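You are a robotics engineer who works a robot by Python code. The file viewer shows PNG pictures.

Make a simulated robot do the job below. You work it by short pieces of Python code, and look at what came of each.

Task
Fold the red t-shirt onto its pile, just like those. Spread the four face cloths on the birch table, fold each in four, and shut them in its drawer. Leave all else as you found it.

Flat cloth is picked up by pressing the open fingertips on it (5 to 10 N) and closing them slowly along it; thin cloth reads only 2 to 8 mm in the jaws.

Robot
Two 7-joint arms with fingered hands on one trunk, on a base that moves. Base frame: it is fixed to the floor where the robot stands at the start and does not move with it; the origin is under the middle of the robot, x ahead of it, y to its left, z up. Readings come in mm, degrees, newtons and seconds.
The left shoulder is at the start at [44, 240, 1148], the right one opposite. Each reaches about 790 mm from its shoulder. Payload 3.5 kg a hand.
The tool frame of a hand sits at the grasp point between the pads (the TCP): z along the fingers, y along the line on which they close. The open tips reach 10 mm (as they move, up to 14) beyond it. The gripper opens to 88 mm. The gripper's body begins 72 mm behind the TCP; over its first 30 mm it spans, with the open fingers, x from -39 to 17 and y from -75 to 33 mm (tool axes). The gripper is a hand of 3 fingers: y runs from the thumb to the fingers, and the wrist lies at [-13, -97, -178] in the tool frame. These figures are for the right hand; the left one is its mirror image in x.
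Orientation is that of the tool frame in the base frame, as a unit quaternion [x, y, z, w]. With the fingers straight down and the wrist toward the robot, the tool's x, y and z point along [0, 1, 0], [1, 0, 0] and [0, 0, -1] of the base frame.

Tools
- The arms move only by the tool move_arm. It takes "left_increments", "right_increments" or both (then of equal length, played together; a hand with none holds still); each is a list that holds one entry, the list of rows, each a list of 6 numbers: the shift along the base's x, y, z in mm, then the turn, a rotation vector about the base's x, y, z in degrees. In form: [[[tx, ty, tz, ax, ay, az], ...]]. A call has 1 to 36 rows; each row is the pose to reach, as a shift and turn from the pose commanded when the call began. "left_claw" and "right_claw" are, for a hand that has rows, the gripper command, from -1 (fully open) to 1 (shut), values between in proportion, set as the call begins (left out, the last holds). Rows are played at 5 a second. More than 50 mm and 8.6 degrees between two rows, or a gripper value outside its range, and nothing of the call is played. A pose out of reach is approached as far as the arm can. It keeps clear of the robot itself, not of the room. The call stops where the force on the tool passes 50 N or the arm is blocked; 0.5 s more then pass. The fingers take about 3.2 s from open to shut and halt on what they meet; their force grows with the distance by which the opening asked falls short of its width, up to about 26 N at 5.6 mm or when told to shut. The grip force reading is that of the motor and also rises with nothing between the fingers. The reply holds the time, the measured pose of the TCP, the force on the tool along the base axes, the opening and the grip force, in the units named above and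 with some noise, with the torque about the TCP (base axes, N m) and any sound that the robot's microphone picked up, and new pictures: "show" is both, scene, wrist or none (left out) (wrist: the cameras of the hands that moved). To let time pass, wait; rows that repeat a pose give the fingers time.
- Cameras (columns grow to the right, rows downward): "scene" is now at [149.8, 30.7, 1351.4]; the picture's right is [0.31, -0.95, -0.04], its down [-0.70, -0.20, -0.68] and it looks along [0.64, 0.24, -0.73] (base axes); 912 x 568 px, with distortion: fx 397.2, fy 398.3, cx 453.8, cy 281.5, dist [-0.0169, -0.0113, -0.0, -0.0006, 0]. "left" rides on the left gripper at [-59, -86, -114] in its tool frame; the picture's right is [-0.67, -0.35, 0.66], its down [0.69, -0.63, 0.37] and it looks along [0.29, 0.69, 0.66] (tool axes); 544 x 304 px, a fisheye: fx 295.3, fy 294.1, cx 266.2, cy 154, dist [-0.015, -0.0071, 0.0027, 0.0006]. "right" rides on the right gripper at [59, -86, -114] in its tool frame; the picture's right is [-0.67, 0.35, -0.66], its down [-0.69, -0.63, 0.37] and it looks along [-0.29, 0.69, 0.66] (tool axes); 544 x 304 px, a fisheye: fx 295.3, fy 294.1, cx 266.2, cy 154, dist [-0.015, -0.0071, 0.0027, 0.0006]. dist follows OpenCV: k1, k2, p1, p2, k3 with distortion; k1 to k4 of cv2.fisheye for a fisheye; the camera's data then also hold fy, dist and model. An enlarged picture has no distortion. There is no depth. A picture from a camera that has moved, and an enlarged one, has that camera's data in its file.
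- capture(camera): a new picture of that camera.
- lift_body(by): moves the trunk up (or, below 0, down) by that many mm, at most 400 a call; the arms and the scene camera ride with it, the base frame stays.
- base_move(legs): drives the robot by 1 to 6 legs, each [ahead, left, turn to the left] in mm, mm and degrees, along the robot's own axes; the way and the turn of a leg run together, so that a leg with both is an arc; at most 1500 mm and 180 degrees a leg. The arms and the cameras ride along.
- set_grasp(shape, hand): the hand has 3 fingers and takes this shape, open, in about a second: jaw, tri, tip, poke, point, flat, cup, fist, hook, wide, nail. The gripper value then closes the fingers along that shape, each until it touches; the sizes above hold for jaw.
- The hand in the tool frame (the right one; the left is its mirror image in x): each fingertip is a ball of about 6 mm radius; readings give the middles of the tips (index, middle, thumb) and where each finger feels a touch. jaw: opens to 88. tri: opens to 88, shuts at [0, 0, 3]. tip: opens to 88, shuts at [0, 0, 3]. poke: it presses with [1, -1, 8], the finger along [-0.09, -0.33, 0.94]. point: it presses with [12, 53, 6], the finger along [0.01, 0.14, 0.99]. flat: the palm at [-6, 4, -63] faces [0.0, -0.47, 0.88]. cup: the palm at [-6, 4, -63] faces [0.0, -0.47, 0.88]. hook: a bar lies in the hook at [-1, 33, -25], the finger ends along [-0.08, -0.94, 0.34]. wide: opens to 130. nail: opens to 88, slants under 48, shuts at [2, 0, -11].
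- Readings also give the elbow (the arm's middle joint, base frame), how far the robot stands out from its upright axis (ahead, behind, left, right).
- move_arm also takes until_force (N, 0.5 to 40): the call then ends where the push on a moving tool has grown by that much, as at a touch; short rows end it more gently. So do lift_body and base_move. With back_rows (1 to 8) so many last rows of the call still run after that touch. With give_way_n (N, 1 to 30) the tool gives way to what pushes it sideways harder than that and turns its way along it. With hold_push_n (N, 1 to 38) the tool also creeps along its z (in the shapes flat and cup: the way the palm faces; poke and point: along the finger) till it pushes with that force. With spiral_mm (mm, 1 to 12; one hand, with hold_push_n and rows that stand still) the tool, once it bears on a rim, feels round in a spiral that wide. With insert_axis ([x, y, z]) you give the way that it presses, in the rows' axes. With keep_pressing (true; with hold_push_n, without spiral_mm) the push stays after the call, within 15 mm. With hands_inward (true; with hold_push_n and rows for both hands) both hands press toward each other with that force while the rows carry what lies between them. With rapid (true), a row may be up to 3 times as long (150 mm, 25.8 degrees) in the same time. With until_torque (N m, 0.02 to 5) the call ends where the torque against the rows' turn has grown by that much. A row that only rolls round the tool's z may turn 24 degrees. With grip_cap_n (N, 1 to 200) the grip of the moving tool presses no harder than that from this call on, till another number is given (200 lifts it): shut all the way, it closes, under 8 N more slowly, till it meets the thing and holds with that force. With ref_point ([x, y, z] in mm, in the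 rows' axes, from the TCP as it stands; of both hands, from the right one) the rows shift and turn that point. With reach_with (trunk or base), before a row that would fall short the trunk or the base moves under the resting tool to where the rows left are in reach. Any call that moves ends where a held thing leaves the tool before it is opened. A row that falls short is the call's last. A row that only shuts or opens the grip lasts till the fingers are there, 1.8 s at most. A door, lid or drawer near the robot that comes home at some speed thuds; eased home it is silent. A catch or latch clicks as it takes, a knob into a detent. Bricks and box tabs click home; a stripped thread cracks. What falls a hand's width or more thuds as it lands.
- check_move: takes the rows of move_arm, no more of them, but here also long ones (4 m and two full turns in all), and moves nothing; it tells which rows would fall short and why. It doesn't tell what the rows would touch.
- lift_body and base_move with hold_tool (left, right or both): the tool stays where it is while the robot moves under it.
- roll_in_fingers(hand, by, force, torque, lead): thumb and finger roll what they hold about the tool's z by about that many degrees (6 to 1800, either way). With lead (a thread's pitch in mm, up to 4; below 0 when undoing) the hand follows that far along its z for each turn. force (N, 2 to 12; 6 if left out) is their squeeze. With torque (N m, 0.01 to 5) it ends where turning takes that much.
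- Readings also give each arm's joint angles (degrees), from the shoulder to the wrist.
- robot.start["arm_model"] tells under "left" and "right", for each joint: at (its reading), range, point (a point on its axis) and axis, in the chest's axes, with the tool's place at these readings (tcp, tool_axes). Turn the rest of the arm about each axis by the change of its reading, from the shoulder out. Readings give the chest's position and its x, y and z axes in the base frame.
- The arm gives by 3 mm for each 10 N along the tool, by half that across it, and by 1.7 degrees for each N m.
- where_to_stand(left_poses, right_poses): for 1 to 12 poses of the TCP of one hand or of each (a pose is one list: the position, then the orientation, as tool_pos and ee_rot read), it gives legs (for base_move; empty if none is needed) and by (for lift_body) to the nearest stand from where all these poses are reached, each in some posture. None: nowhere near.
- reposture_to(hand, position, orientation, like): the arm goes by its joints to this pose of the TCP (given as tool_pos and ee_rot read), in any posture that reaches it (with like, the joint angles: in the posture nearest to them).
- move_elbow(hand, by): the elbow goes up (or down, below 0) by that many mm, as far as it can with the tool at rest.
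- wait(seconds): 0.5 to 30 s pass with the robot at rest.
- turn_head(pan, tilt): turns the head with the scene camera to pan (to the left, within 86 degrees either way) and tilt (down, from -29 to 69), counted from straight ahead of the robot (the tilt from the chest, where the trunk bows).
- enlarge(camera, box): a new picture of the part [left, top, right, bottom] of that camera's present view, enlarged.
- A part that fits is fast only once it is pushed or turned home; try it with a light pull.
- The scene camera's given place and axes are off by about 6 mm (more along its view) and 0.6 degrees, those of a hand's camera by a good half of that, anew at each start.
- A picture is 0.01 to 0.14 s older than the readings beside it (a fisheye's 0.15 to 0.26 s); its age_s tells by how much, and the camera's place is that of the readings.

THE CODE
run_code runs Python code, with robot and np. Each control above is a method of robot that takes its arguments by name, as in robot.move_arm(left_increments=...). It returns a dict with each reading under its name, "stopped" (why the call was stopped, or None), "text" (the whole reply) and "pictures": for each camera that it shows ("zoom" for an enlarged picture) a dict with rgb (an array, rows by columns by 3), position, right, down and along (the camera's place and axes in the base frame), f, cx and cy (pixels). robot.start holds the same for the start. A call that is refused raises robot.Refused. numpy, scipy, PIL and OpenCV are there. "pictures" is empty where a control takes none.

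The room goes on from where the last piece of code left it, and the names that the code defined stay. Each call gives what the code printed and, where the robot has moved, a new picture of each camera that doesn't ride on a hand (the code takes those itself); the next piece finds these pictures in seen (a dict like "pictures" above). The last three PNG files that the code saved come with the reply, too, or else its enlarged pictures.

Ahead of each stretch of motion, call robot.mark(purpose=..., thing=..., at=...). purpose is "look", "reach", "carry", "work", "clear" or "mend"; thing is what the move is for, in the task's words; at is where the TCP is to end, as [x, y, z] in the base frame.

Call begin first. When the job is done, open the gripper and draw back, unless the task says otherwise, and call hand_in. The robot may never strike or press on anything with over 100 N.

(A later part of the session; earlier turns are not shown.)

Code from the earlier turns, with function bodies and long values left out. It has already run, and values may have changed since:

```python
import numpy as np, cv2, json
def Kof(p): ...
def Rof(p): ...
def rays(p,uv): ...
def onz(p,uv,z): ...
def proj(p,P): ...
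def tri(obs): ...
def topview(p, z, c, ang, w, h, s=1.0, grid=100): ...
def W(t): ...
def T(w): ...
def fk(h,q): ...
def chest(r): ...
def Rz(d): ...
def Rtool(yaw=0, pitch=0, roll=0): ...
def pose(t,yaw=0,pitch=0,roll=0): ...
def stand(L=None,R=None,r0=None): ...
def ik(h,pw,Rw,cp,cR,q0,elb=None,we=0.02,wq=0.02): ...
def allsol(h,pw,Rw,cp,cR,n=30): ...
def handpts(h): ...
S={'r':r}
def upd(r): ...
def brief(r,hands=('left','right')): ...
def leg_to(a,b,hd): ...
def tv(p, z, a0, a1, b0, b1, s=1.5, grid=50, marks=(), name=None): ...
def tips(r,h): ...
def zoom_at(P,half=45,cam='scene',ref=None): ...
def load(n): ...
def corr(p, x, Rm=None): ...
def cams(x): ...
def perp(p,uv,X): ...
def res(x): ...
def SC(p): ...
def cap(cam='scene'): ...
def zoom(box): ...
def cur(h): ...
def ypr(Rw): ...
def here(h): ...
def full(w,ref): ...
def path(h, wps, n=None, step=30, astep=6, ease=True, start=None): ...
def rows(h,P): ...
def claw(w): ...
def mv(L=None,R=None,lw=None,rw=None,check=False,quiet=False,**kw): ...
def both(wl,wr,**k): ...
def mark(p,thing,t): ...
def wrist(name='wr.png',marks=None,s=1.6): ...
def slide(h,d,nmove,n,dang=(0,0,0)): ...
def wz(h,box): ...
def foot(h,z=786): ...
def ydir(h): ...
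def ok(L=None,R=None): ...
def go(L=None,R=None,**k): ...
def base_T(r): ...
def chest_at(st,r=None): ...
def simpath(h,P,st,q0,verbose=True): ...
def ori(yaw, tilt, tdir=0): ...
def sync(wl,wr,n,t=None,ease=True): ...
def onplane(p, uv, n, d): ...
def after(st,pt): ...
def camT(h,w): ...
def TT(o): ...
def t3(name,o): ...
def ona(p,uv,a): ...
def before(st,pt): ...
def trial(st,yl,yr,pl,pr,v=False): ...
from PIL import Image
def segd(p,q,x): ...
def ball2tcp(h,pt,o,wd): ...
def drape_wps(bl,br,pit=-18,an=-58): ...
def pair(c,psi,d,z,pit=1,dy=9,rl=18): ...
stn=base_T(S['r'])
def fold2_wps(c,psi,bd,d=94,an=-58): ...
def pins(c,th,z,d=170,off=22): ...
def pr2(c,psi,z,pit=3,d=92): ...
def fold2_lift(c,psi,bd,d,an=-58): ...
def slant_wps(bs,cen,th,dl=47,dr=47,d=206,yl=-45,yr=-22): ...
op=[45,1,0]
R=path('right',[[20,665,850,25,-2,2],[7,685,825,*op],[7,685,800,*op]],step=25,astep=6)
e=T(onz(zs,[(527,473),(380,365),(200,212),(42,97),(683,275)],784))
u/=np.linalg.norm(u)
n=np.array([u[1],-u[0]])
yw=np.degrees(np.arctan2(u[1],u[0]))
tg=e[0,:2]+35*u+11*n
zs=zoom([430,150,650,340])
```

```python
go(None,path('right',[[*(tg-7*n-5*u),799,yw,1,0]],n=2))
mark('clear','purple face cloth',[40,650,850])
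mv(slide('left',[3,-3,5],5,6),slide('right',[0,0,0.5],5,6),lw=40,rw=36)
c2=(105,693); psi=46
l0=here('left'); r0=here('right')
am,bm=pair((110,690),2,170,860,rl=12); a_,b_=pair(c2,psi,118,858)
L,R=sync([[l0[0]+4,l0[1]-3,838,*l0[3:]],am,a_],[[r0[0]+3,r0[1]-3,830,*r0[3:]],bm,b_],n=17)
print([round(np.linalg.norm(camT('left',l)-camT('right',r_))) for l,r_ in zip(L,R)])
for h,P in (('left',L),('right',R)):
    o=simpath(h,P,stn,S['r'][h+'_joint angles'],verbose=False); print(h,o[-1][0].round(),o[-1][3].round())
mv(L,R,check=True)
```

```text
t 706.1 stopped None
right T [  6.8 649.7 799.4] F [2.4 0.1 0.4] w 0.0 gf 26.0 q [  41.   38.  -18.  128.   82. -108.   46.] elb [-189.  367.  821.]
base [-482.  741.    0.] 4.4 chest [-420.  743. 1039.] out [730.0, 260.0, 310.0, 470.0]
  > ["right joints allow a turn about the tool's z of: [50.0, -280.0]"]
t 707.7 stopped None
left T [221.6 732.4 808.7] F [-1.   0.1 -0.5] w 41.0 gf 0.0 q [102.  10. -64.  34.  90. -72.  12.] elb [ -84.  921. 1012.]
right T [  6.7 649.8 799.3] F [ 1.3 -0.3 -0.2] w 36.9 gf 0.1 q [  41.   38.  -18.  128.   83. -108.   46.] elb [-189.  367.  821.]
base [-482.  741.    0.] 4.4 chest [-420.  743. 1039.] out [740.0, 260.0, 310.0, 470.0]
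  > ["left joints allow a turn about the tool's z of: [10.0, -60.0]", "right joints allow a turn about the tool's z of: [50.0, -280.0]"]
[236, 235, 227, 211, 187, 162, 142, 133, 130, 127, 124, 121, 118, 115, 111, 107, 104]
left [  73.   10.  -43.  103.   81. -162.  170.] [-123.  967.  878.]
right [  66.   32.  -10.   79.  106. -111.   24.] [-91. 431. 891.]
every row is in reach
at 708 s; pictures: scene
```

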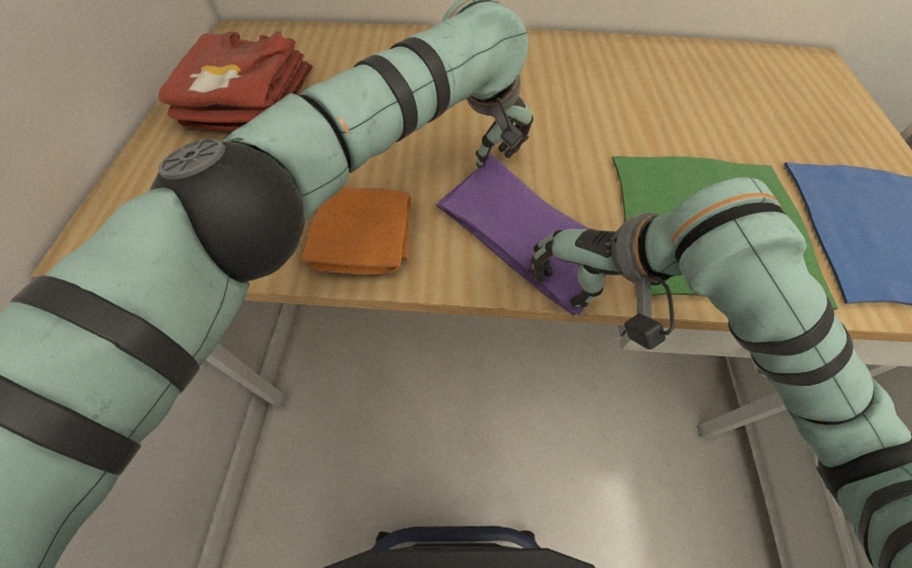

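```python
am,bm=pair((125,692),10,185,868,rl=12)
L,R=sync([[l0[0]+4,l0[1]-3,838,*l0[3:]],am],[[r0[0]+3,r0[1]-3,830,*r0[3:]],bm],n=12)
mark('reach','purple face cloth',b_)
go(L,R,lw=42,rw=42)
w=wrist()
zs=zoom([425,140,645,330]); Image.fromarray(zs['rgb']).save('zs.png')
Image.fromarray(np.hstack([tv(q,789,-40,260,540,850,s=1.8,grid=20) for q in (zs,w['left'],w['right'])])).save('c1.png')
```

```text
t 711.2 stopped None
left T [109.1 783.5 868.1] F [ 0.9  0.7 -0.4] w 41.9 gf 0.1 q [ 95.  44. -68. 103.  77. -88. 109.] elb [-101. 1099. 1028.]
right T [141.5 600.8 867.5] F [ 0.6  1.2 -1.9] w 41.0 gf 0.1 q [  56.   41.  -10.  103.   85. -108.   61.] elb [-128.  377.  878.]
base [-482.  741.    0.] 4.4 chest [-420.  743. 1039.] out [670.0, 260.0, 390.0, 460.0]
  > ["left joints allow a turn about the tool's z of: [150.0, -90.0]", "right joints allow a turn about the tool's z of: [80.0, -110.0]"]
at 711 s; pictures: scene, wr.png, zs.png, c1.png
```

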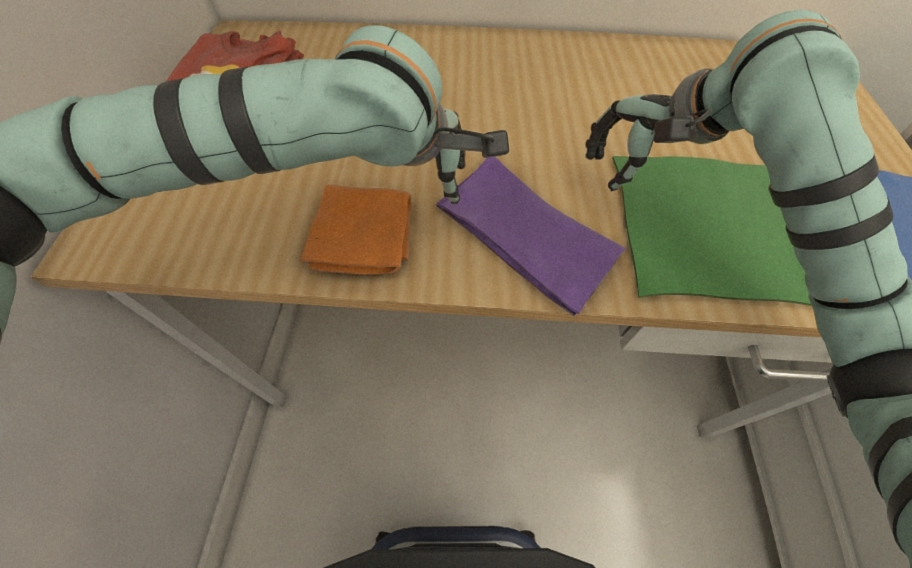

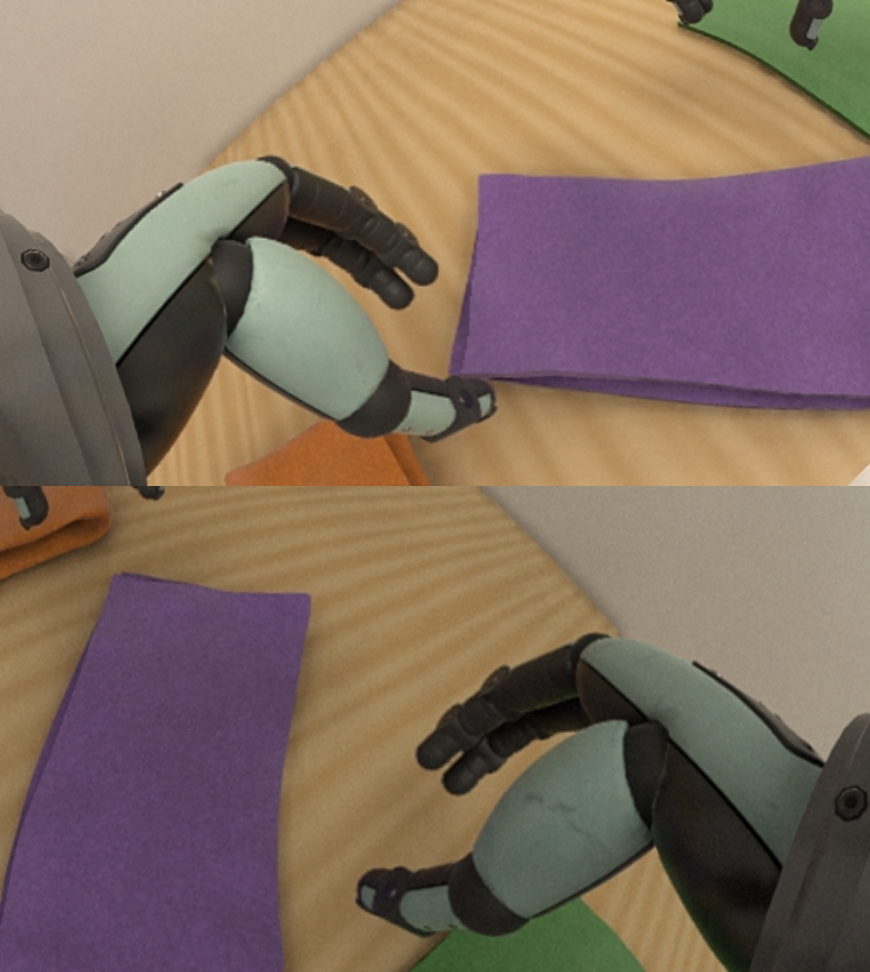

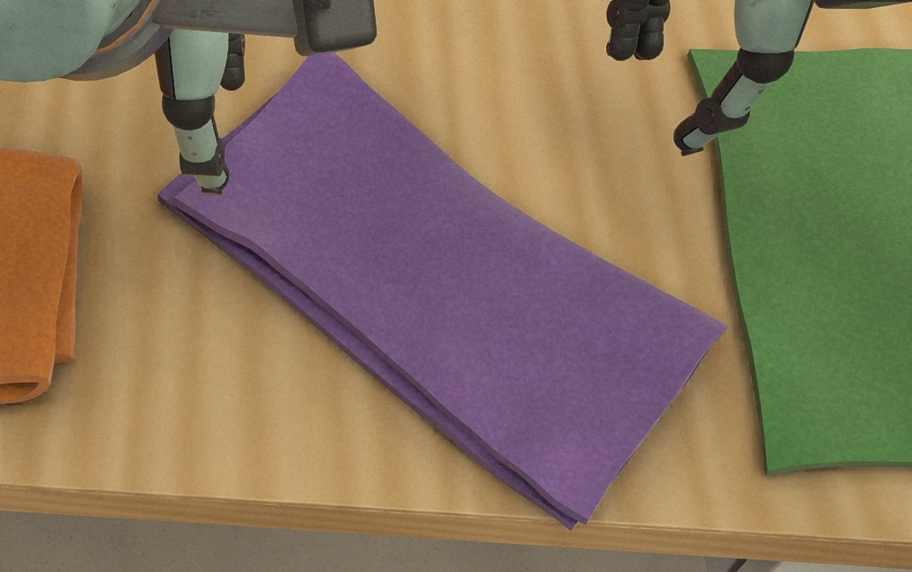

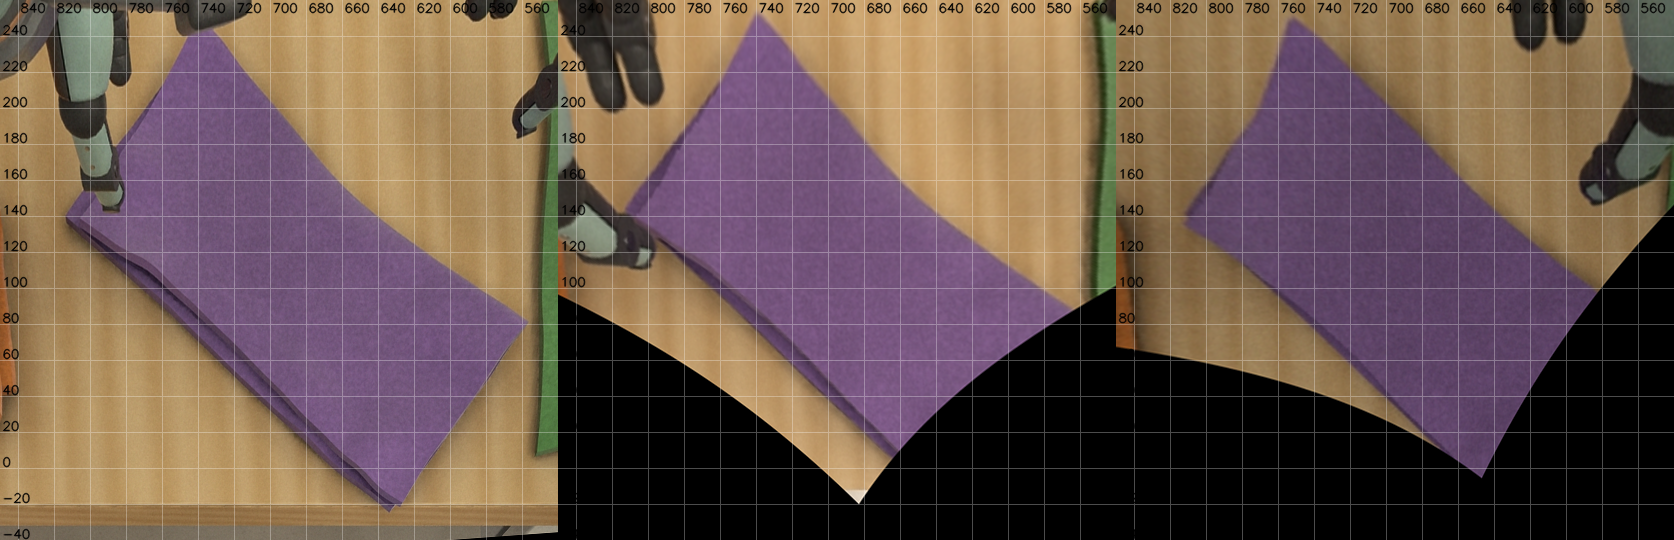

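```python
def pr3(c,th,psi,z,pit=3,d=80,dy=14,rl=16):
    a,b=pair(c,psi,d,z,pit,dy=dy,rl=rl); lv=np.array([-np.sin(np.radians(th)),np.cos(np.radians(th))])
    a[:2]=np.array(c[:2])+lv*d/2; b[:2]=np.array(c[:2])-lv*d/2
    return a,b
def f2(c,th,psi,bd,d,an=-58,aend=135):
    lift=[pr3((c[0]-4,c[1]),th,psi,855,2,d),pr3((c[0]*0.6,(c[1]*2+bd)/3),th*0.65,psi*0.65,915,-4,d),pr3((0,bd),th*0.2,psi*0.2,922,-11,d),pr3((an,bd),0,0,902,-18,d),pr3((an-3,bd),0,0,850,-18,d)]
    lay=[pr3((-30,bd),0,0,831,-21,d),pr3((15,bd),0,0,821,-23,d),pr3((70,bd),0,0,815,-26,d),pr3((aend,bd),0,0,811,-26,d)]
    return lift,lay
c2=(109,686); th=56; psi=47
lift,lay=f2(c2,th,psi,765,78)
W_=[pr3(c2,th,psi,845,3,95),pr3(c2,th,psi,797,3,78)]+lift+lay
L,R=sync([x[0] for x in W_],[x[1] for x in W_],n=36); mv(L,R,check=True)
print([round(np.linalg.norm(camT('left',l)-camT('right',r_))) for l,r_ in zip(L,R)][::3])
for h,P in (('left',L),('right',R)):
    o=simpath(h,P,stn,S['r'][h+'_joint angles'],verbose=False); i=int(np.argmin(P[:20,2])); print(h,o[i][0].round(),[x[3].round().tolist() for x in o][::4])
```

```text
every row is in reach
[139, 118, 102, 90, 70, 70, 71, 70, 71, 71, 71, 71]
left [ 100.   22.  -83.   95.   80. -113.  167.] [[-96.0, 1090.0, 1028.0], [-81.0, 1046.0, 1039.0], [-74.0, 999.0, 1047.0], [-75.0, 982.0, 1018.0], [-83.0, 1053.0, 1065.0], [-126.0, 1148.0, 1039.0], [-141.0, 1163.0, 999.0], [-130.0, 1137.0, 964.0], [-106.0, 1090.0, 964.0]]
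right [  61.   28.   -9.   77.  101. -107.   10.] [[-122.0, 381.0, 875.0], [-106.0, 406.0, 880.0], [-92.0, 433.0, 888.0], [-105.0, 442.0, 863.0], [-85.0, 408.0, 917.0], [-76.0, 399.0, 950.0], [-89.0, 379.0, 940.0], [-98.0, 396.0, 902.0], [-80.0, 433.0, 910.0]]
at 711 s; pictures: scene
```

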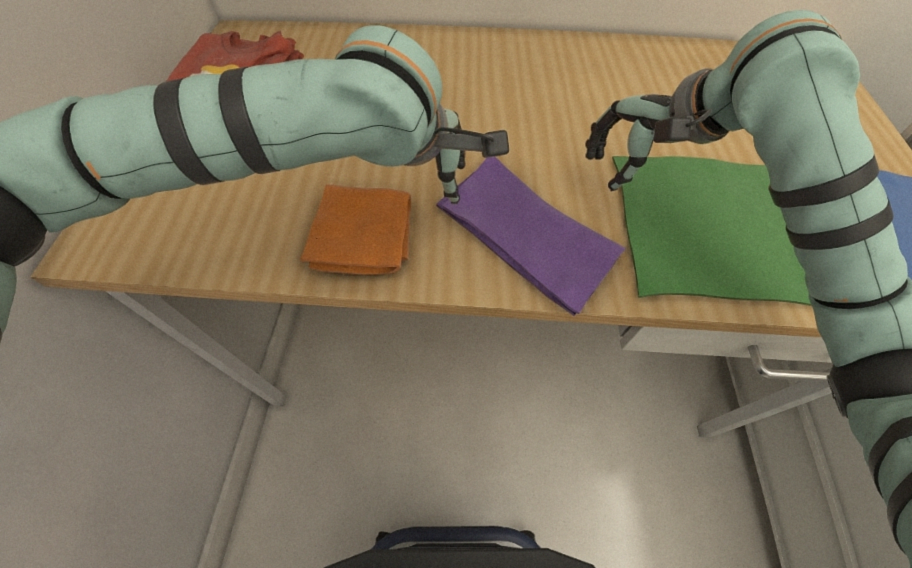

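```python
W_=[pr3(c2,th,psi,842,3,98),pr3(c2,th,psi,805,3,83)]
L,R=sync([x[0] for x in W_],[x[1] for x in W_],n=11); go(L,R)
mv(slide('left',[0,0,0],1,4),slide('right',[0,0,0],1,4),hold_push_n=6)
w=wrist()
```

```text
t 713.9 stopped None
left T [ 75.  709.2 804.7] F [ 0.3 -0.  -1.2] w 41.9 gf 0.0 q [ 101.   22.  -82.   96.   82. -115.  168.] elb [ -78.  984. 1016.]
right T [143.  662.8 805.3] F [ 1.3  0.1 -1. ] w 41.0 gf 0.0 q [  61.   29.  -10.   78.  103. -106.   11.] elb [-107.  439.  866.]
base [-482.  741.    0.] 4.4 chest [-419.  743. 1039.] out [660.0, 260.0, 300.0, 400.0]
  > ["left joints allow a turn about the tool's z of: [180.0, 0.0]", "right joints allow a turn about the tool's z of: [150.0, -60.0]"]
t 715.2 stopped None
left T [ 76.  707.8 797.9] F [ 0.8 -0.1  1.5] w 41.9 gf 0.1 q [ 100.   22.  -82.   95.   80. -114.  168.] elb [ -79.  982. 1011.]
right T [140.9 664.6 796.8] F [ 2.1  0.6 -0.4] w 41.0 gf 0.1 q [  60.   29.  -11.   78.  102. -105.   10.] elb [-110.  439.  862.]
base [-482.  741.    0.] 4.4 chest [-420.  743. 1039.] out [660.0, 260.0, 300.0, 400.0]
  > ["left joints allow a turn about the tool's z of: [190.0, 0.0]", "right joints allow a turn about the tool's z of: [80.0, -60.0]"]
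at 715 s; pictures: scene, wr.png
```

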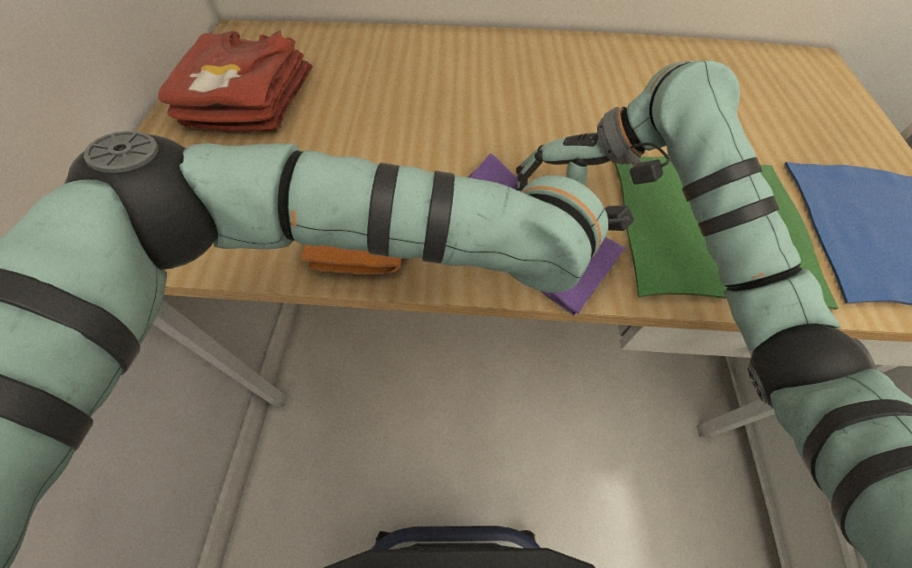

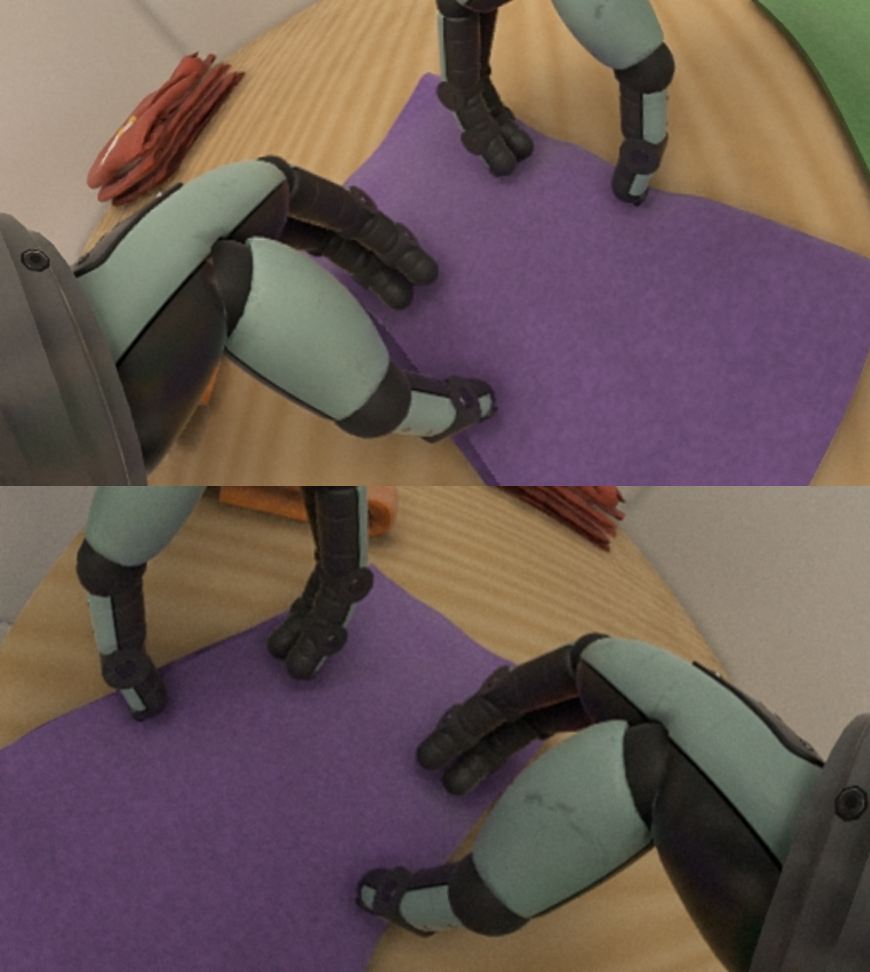

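```python
mv(slide('left',[0,0,0],1,3),slide('right',[0,0,0],1,3),hold_push_n=6)
r=mv(slide('left',[0,0,0],1,9),slide('right',[0,0,0],1,9),lw=0,rw=0,hold_push_n=6)
dnow=np.linalg.norm(here('left')[:2]-here('right')[:2]); print(dnow)
lift,lay=f2(c2,th,psi,762,dnow)
L,R=sync([x[0] for x in lift],[x[1] for x in lift],n=18)
mark('work','purple face cloth',R[-1])
go(L,R)
w=wrist()
```

```text
t 716.3 stopped None
left T [ 76.3 707.1 796.8] F [-2.8  2.3  5.2] w 41.4 gf 0.1 q [ 100.   21.  -82.   94.   80. -114.  167.] elb [ -78.  980. 1010.]
right T [140.  665.2 795.7] F [ 3.7 -0.3  5.9] w 41.2 gf 0.0 q [  60.   29.  -11.   78.  101. -105.   10.] elb [-111.  439.  861.]
base [-482.  741.    0.] 4.4 chest [-421.  743. 1039.] out [660.0, 260.0, 300.0, 400.0]
  > ["left joints allow a turn about the tool's z of: [190.0, 0.0]", "right joints allow a turn about the tool's z of: [80.0, -60.0]"]
t 720.2 stopped None
left T [ 76.6 707.5 796.3] F [0.7 0.8 6.5] w 0.4 gf 25.6 q [ 100.   21.  -82.   94.   80. -114.  167.] elb [ -79.  981. 1009.]
right T [139.9 666.  795.3] F [1.4 1.3 5.9] w 4.0 gf 26.2 q [  60.   29.  -11.   78.  101. -105.   10.] elb [-111.  440.  861.]
base [-482.  741.    0.] 4.4 chest [-421.  743. 1039.] out [660.0, 260.0, 300.0, 400.0]
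  > ["left joints allow a turn about the tool's z of: [190.0, 0.0]", "right joints allow a turn about the tool's z of: [80.0, -60.0]"]
75.71327492586755
t 724.2 stopped None
left T [-60.7 799.8 847.7] F [ 0.  -1.  -1.2] w 0.0 gf 25.9 q [ 80.  53. -55. 128.  99. -93. 108.] elb [-142. 1160.  984.]
right T [-60.6 724.  847.5] F [ 1.1  1.9 -1.6] w 0.4 gf 25.6 q [  68.   48.  -41.  132.  101. -113.  121.] elb [-101.  375.  925.]
base [-482.  741.    0.] 4.4 chest [-420.  744. 1038.] out [480.0, 260.0, 460.0, 460.0]
  > ["left joints allow a turn about the tool's z of: [120.0, -90.0]", "right joints allow a turn about the tool's z of: [90.0, -130.0]"]
at 724 s; pictures: scene, wr.png
```

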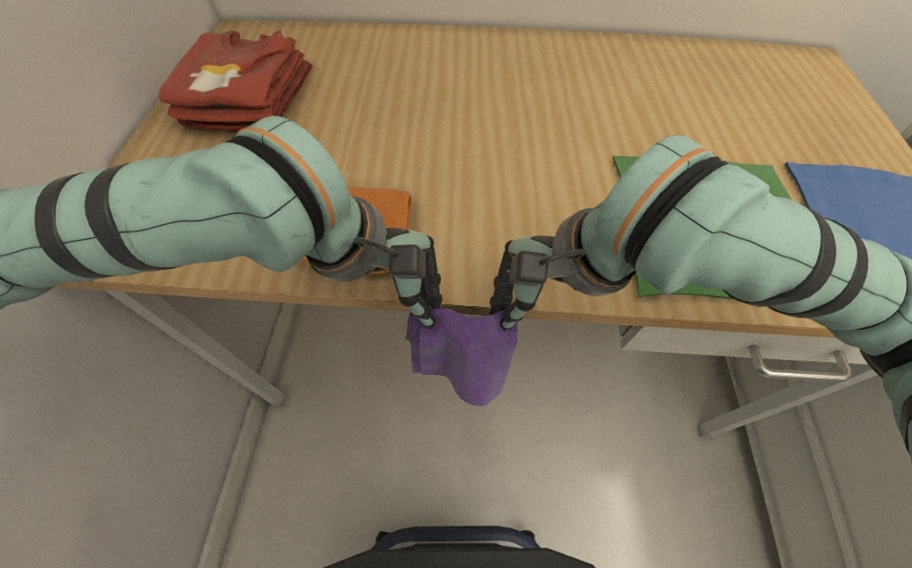

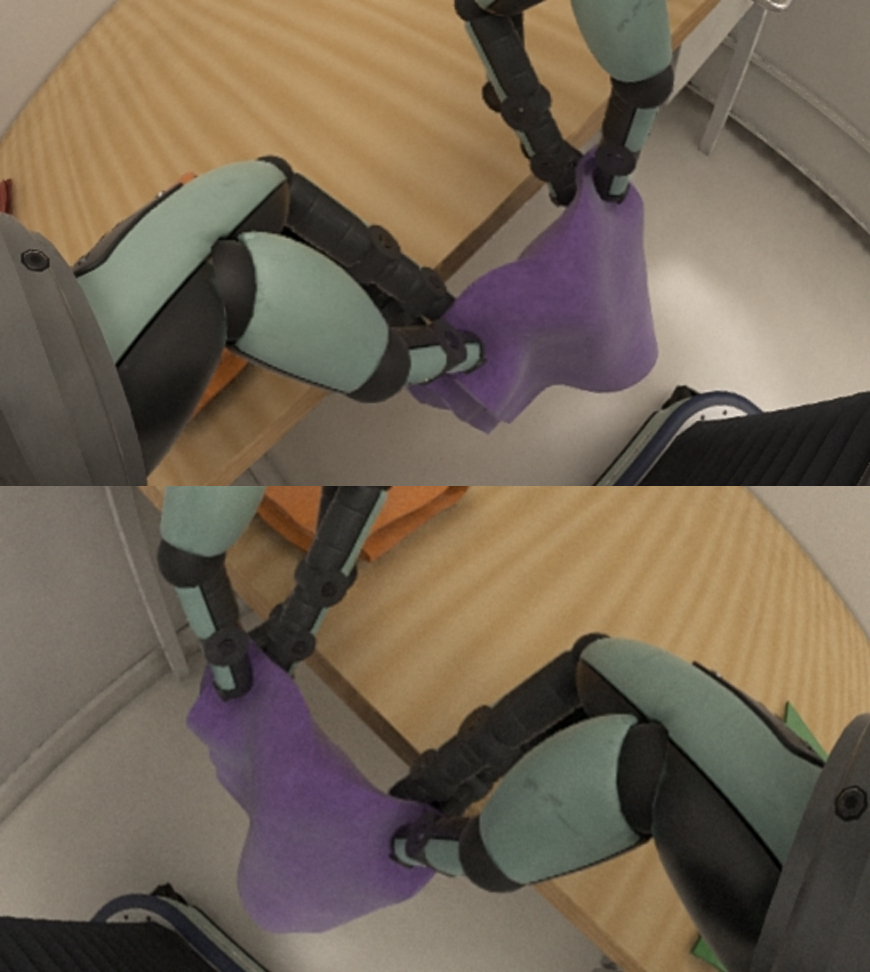

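```python
a_,b_=pr3((-61,762),0,0,848,-18,dnow+12,dy=10)
L,R=both([a_],[b_],n=3); go(L,R)
w=wrist()
zs=zoom([380,285,550,420]); Image.fromarray(zs['rgb']).save('zs.png')
```

```text
t 726.8 stopped None
left T [-61.4 804.4 847.9] F [ 0.  -9.5 -0.8] w 0.0 gf 25.7 q [ 81.  54. -56. 130.  97. -95. 114.] elb [-141. 1162.  991.]
right T [-61.9 719.5 847.4] F [ 1.3  9.7 -1.7] w 0.2 gf 25.7 q [  69.   49.  -43.  134.  100. -114.  128.] elb [-98. 373. 934.]
base [-482.  741.    0.] 4.4 chest [-420.  744. 1038.] out [480.0, 260.0, 460.0, 460.0]
  > ["left joints allow a turn about the tool's z of: [120.0, -90.0]", "right joints allow a turn about the tool's z of: [90.0, -130.0]"]
at 727 s; pictures: scene, wr.png, zs.png
```

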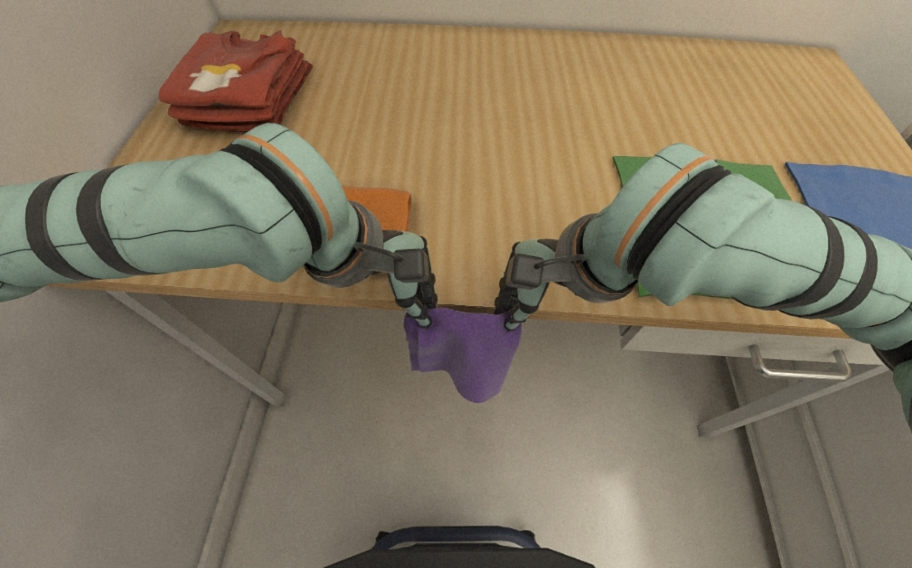

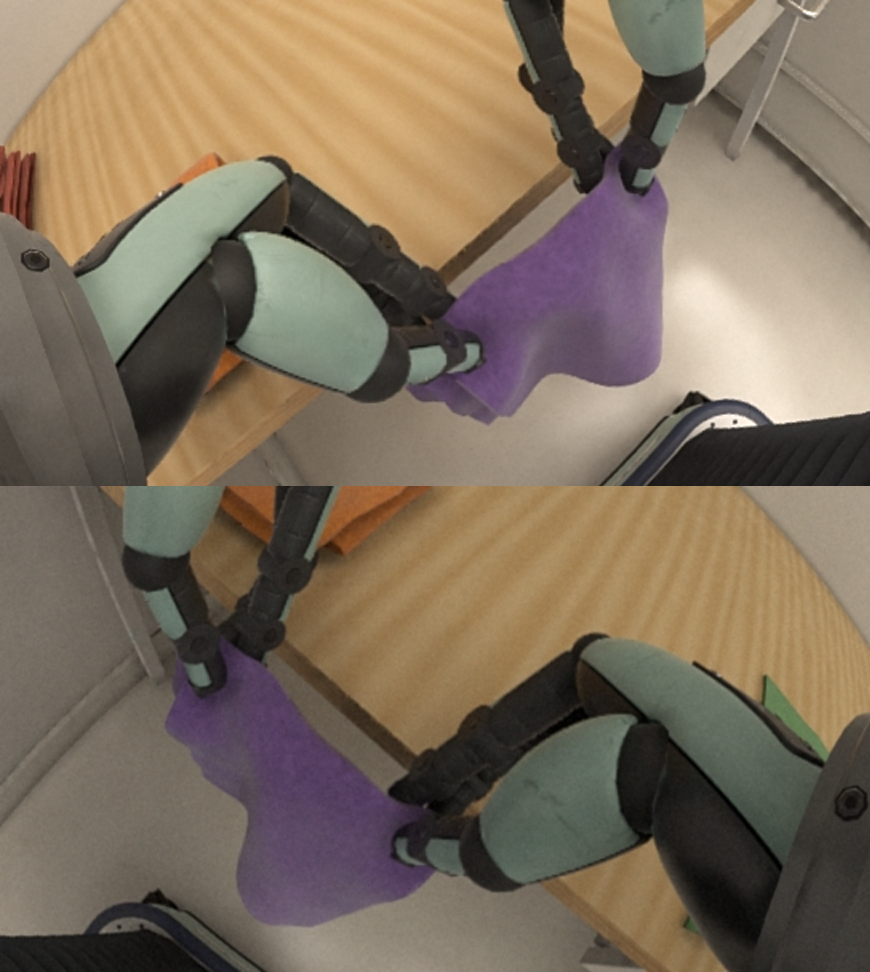

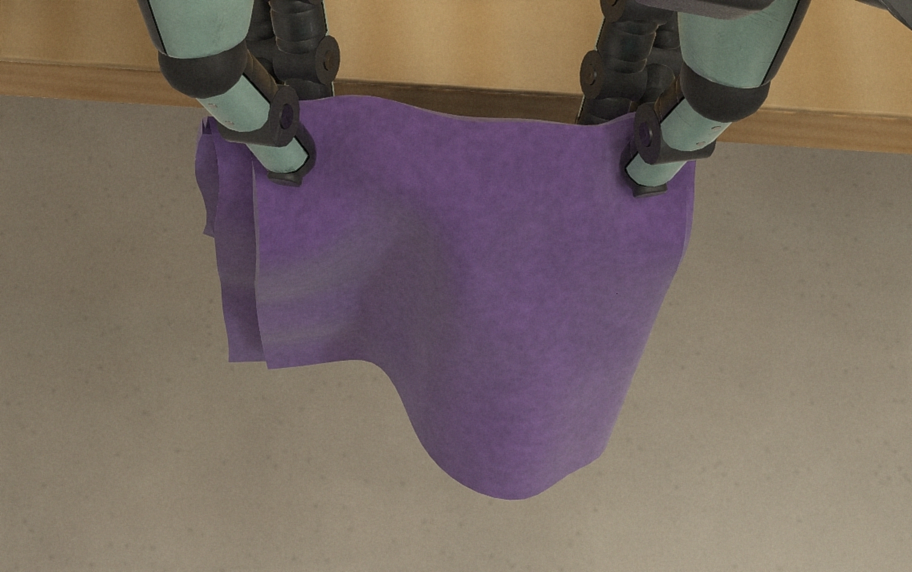

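```python
lift,lay=f2(c2,th,psi,762,dnow+3)
L,R=sync([x[0] for x in lay],[x[1] for x in lay],n=11)
mark('work','purple face cloth',R[-1])
go(L,R)
zs=zoom([370,170,560,310]); Image.fromarray(zs['rgb']).save('zs.png')
w=wrist()
```

```text
t 730.0 stopped None
left T [135.5 802.9 811.1] F [-0.2 -0.4 -0.6] w 0.0 gf 25.9 q [ 87.  32. -53.  66. 108. -92.  65.] elb [ -95. 1058.  974.]
right T [135.5 721.8 810.7] F [ 0.3  2.4 -1.2] w 0.2 gf 25.8 q [  74.   33.  -35.   76.   99. -105.   78.] elb [-73. 452. 924.]
base [-482.  741.    0.] 4.4 chest [-420.  743. 1040.] out [690.0, 260.0, 360.0, 390.0]
  > ["left joints allow a turn about the tool's z of: [60.0, -70.0]", "right joints allow a turn about the tool's z of: [80.0, -80.0]"]
at 730 s; pictures: scene, zs.png, wr.png
```

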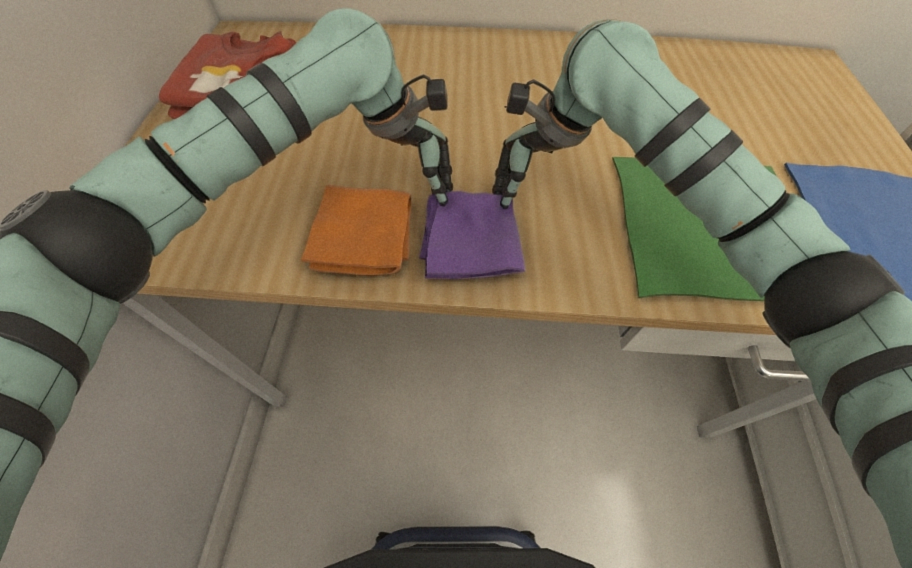

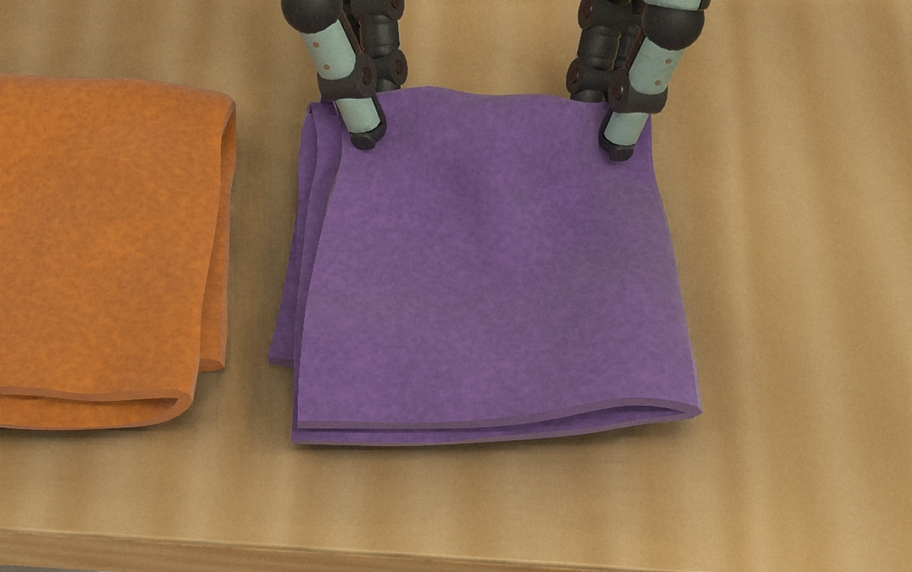

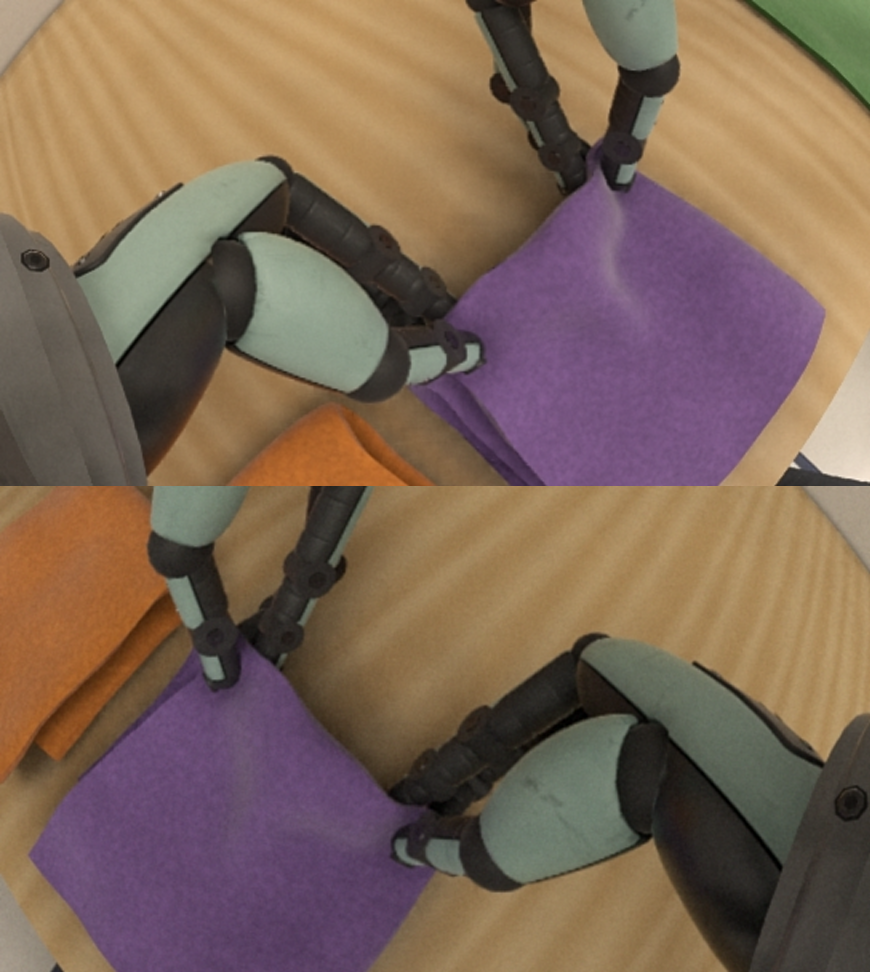

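```python
mark('clear','purple face cloth',[150,715,850])
mv(slide('left',[6,2,6],5,6),slide('right',[6,-2,6],5,6),lw=42,rw=42)
l0=here('left'); r0=here('right')
st=(-478,472,0); dh=base_T(S['r'])[2]-st[2]
pl=before(st,[140,531,885]); pr=before(st,[140,315,885]); print(pl,pr)
L,R=both([[150,812,848,*l0[3:]],[*pl,dh,1,0]],[[150,712,848,*r0[3:]],[*pr,dh,1,0]],n=10)
print([round(np.linalg.norm(camT('left',l)-camT('right',r_))) for l,r_ in zip(L,R)])
go(L,R,lw=36,rw=36)
zs=zoom([290,160,560,300]); Image.fromarray(zs['rgb']).save('zs.png'); zsP=zs
mark('reach','green face cloth',[140,315,885])
r=upd(robot.base_move(legs=[leg_to(*st)])); brief(r)
w=wrist()
```

```text
t 731.4 stopped None
left T [141.2 804.6 816.7] F [ 0.2 -1.4 -1.5] w 42.7 gf 0.1 q [ 88.  32. -53.  64. 109. -92.  64.] elb [ -93. 1054.  978.]
right T [141.7 719.2 817.2] F [ 1.4  2.6 -2. ] w 41.9 gf 0.0 q [  76.   33.  -35.   75.  100. -106.   77.] elb [-70. 454. 930.]
base [-482.  741.    0.] 4.4 chest [-419.  743. 1040.] out [690.0, 260.0, 360.0, 390.0]
  > ["left joints allow a turn about the tool's z of: [60.0, -60.0]", "right joints allow a turn about the tool's z of: [80.0, -80.0]"]
[130. 848. 885.] [147. 632. 885.]
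[85, 94, 104, 113, 120, 123, 121, 115, 106, 99]
t 733.8 stopped None
left T [130.3 847.7 885.1] F [-0.5 -0.7 -2. ] w 34.7 gf 0.2 q [  94.   45.  -62.   99.   84. -104.  105.] elb [-104. 1106. 1028.]
right T [146.9 631.6 885.4] F [ 0.3  1.6 -0.6] w 36.2 gf 0.0 q [  74.   49.  -37.  105.   81. -114.   92.] elb [-87. 380. 956.]
base [-482.  741.    0.] 4.4 chest [-420.  743. 1039.] out [670.0, 260.0, 400.0, 460.0]
  > ["left joints allow a turn about the tool's z of: [140.0, -90.0]", "right joints allow a turn about the tool's z of: [60.0, -130.0]"]
t 736.1 stopped None
left T [139.  531.2 885.1] F [ 0.4  0.8 -1.6] w 34.7 gf 0.1 q [  94.   45.  -62.   99.   84. -104.  105.] elb [ -74.  808. 1028.]
right T [138.3 314.7 885. ] F [ 0.8  0.  -2.4] w 36.2 gf 0.1 q [  74.   48.  -37.  105.   81. -114.   92.] elb [-115.   84.  956.]
base [-479.  474.    0.] -0.6 chest [-418.  472. 1039.] out [670.0, 260.0, 400.0, 460.0]
at 736 s; pictures: scene, zs.png, wr.png
```

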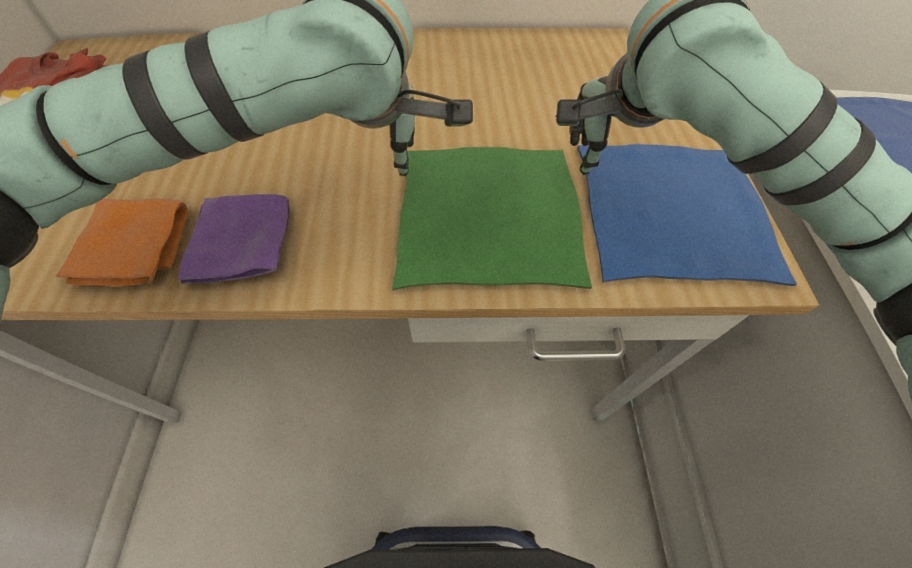

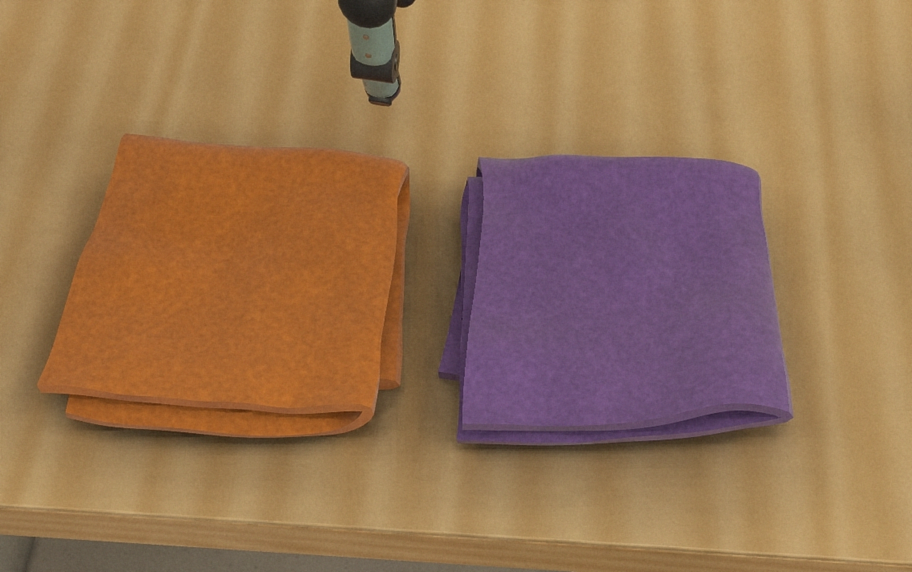

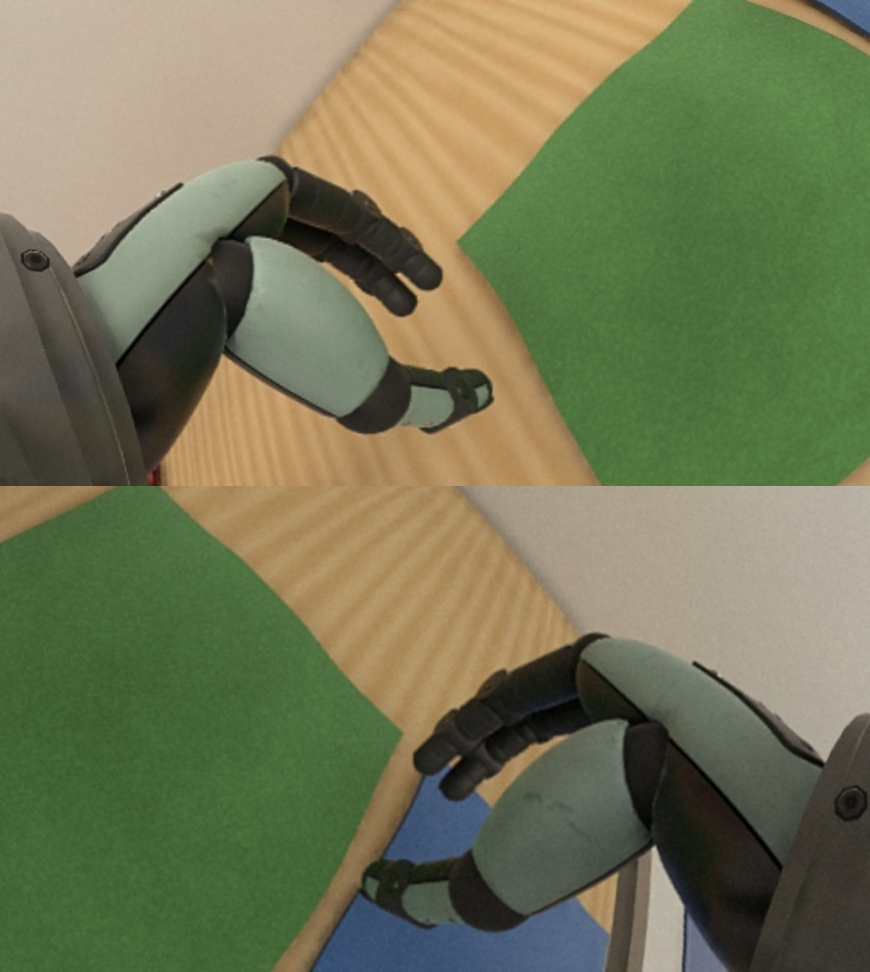

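```python
stn=base_T(S['r'])
zs=zoom([380,125,810,305])
tv(zs,784,-30,300,0,580,s=2,grid=20,name='c0.png')
Image.fromarray(np.hstack([tv(w['left'],784,-30,300,270,580,s=2,grid=20),tv(w['right'],784,-30,300,270,580,s=2,grid=20)])).save('c1.png')
zh=zoom([515,315,640,375]); Image.fromarray(zh['rgb']).save('zh.png')
```

```text
at 736 s; pictures: c0.png, c1.png, zh.png
```

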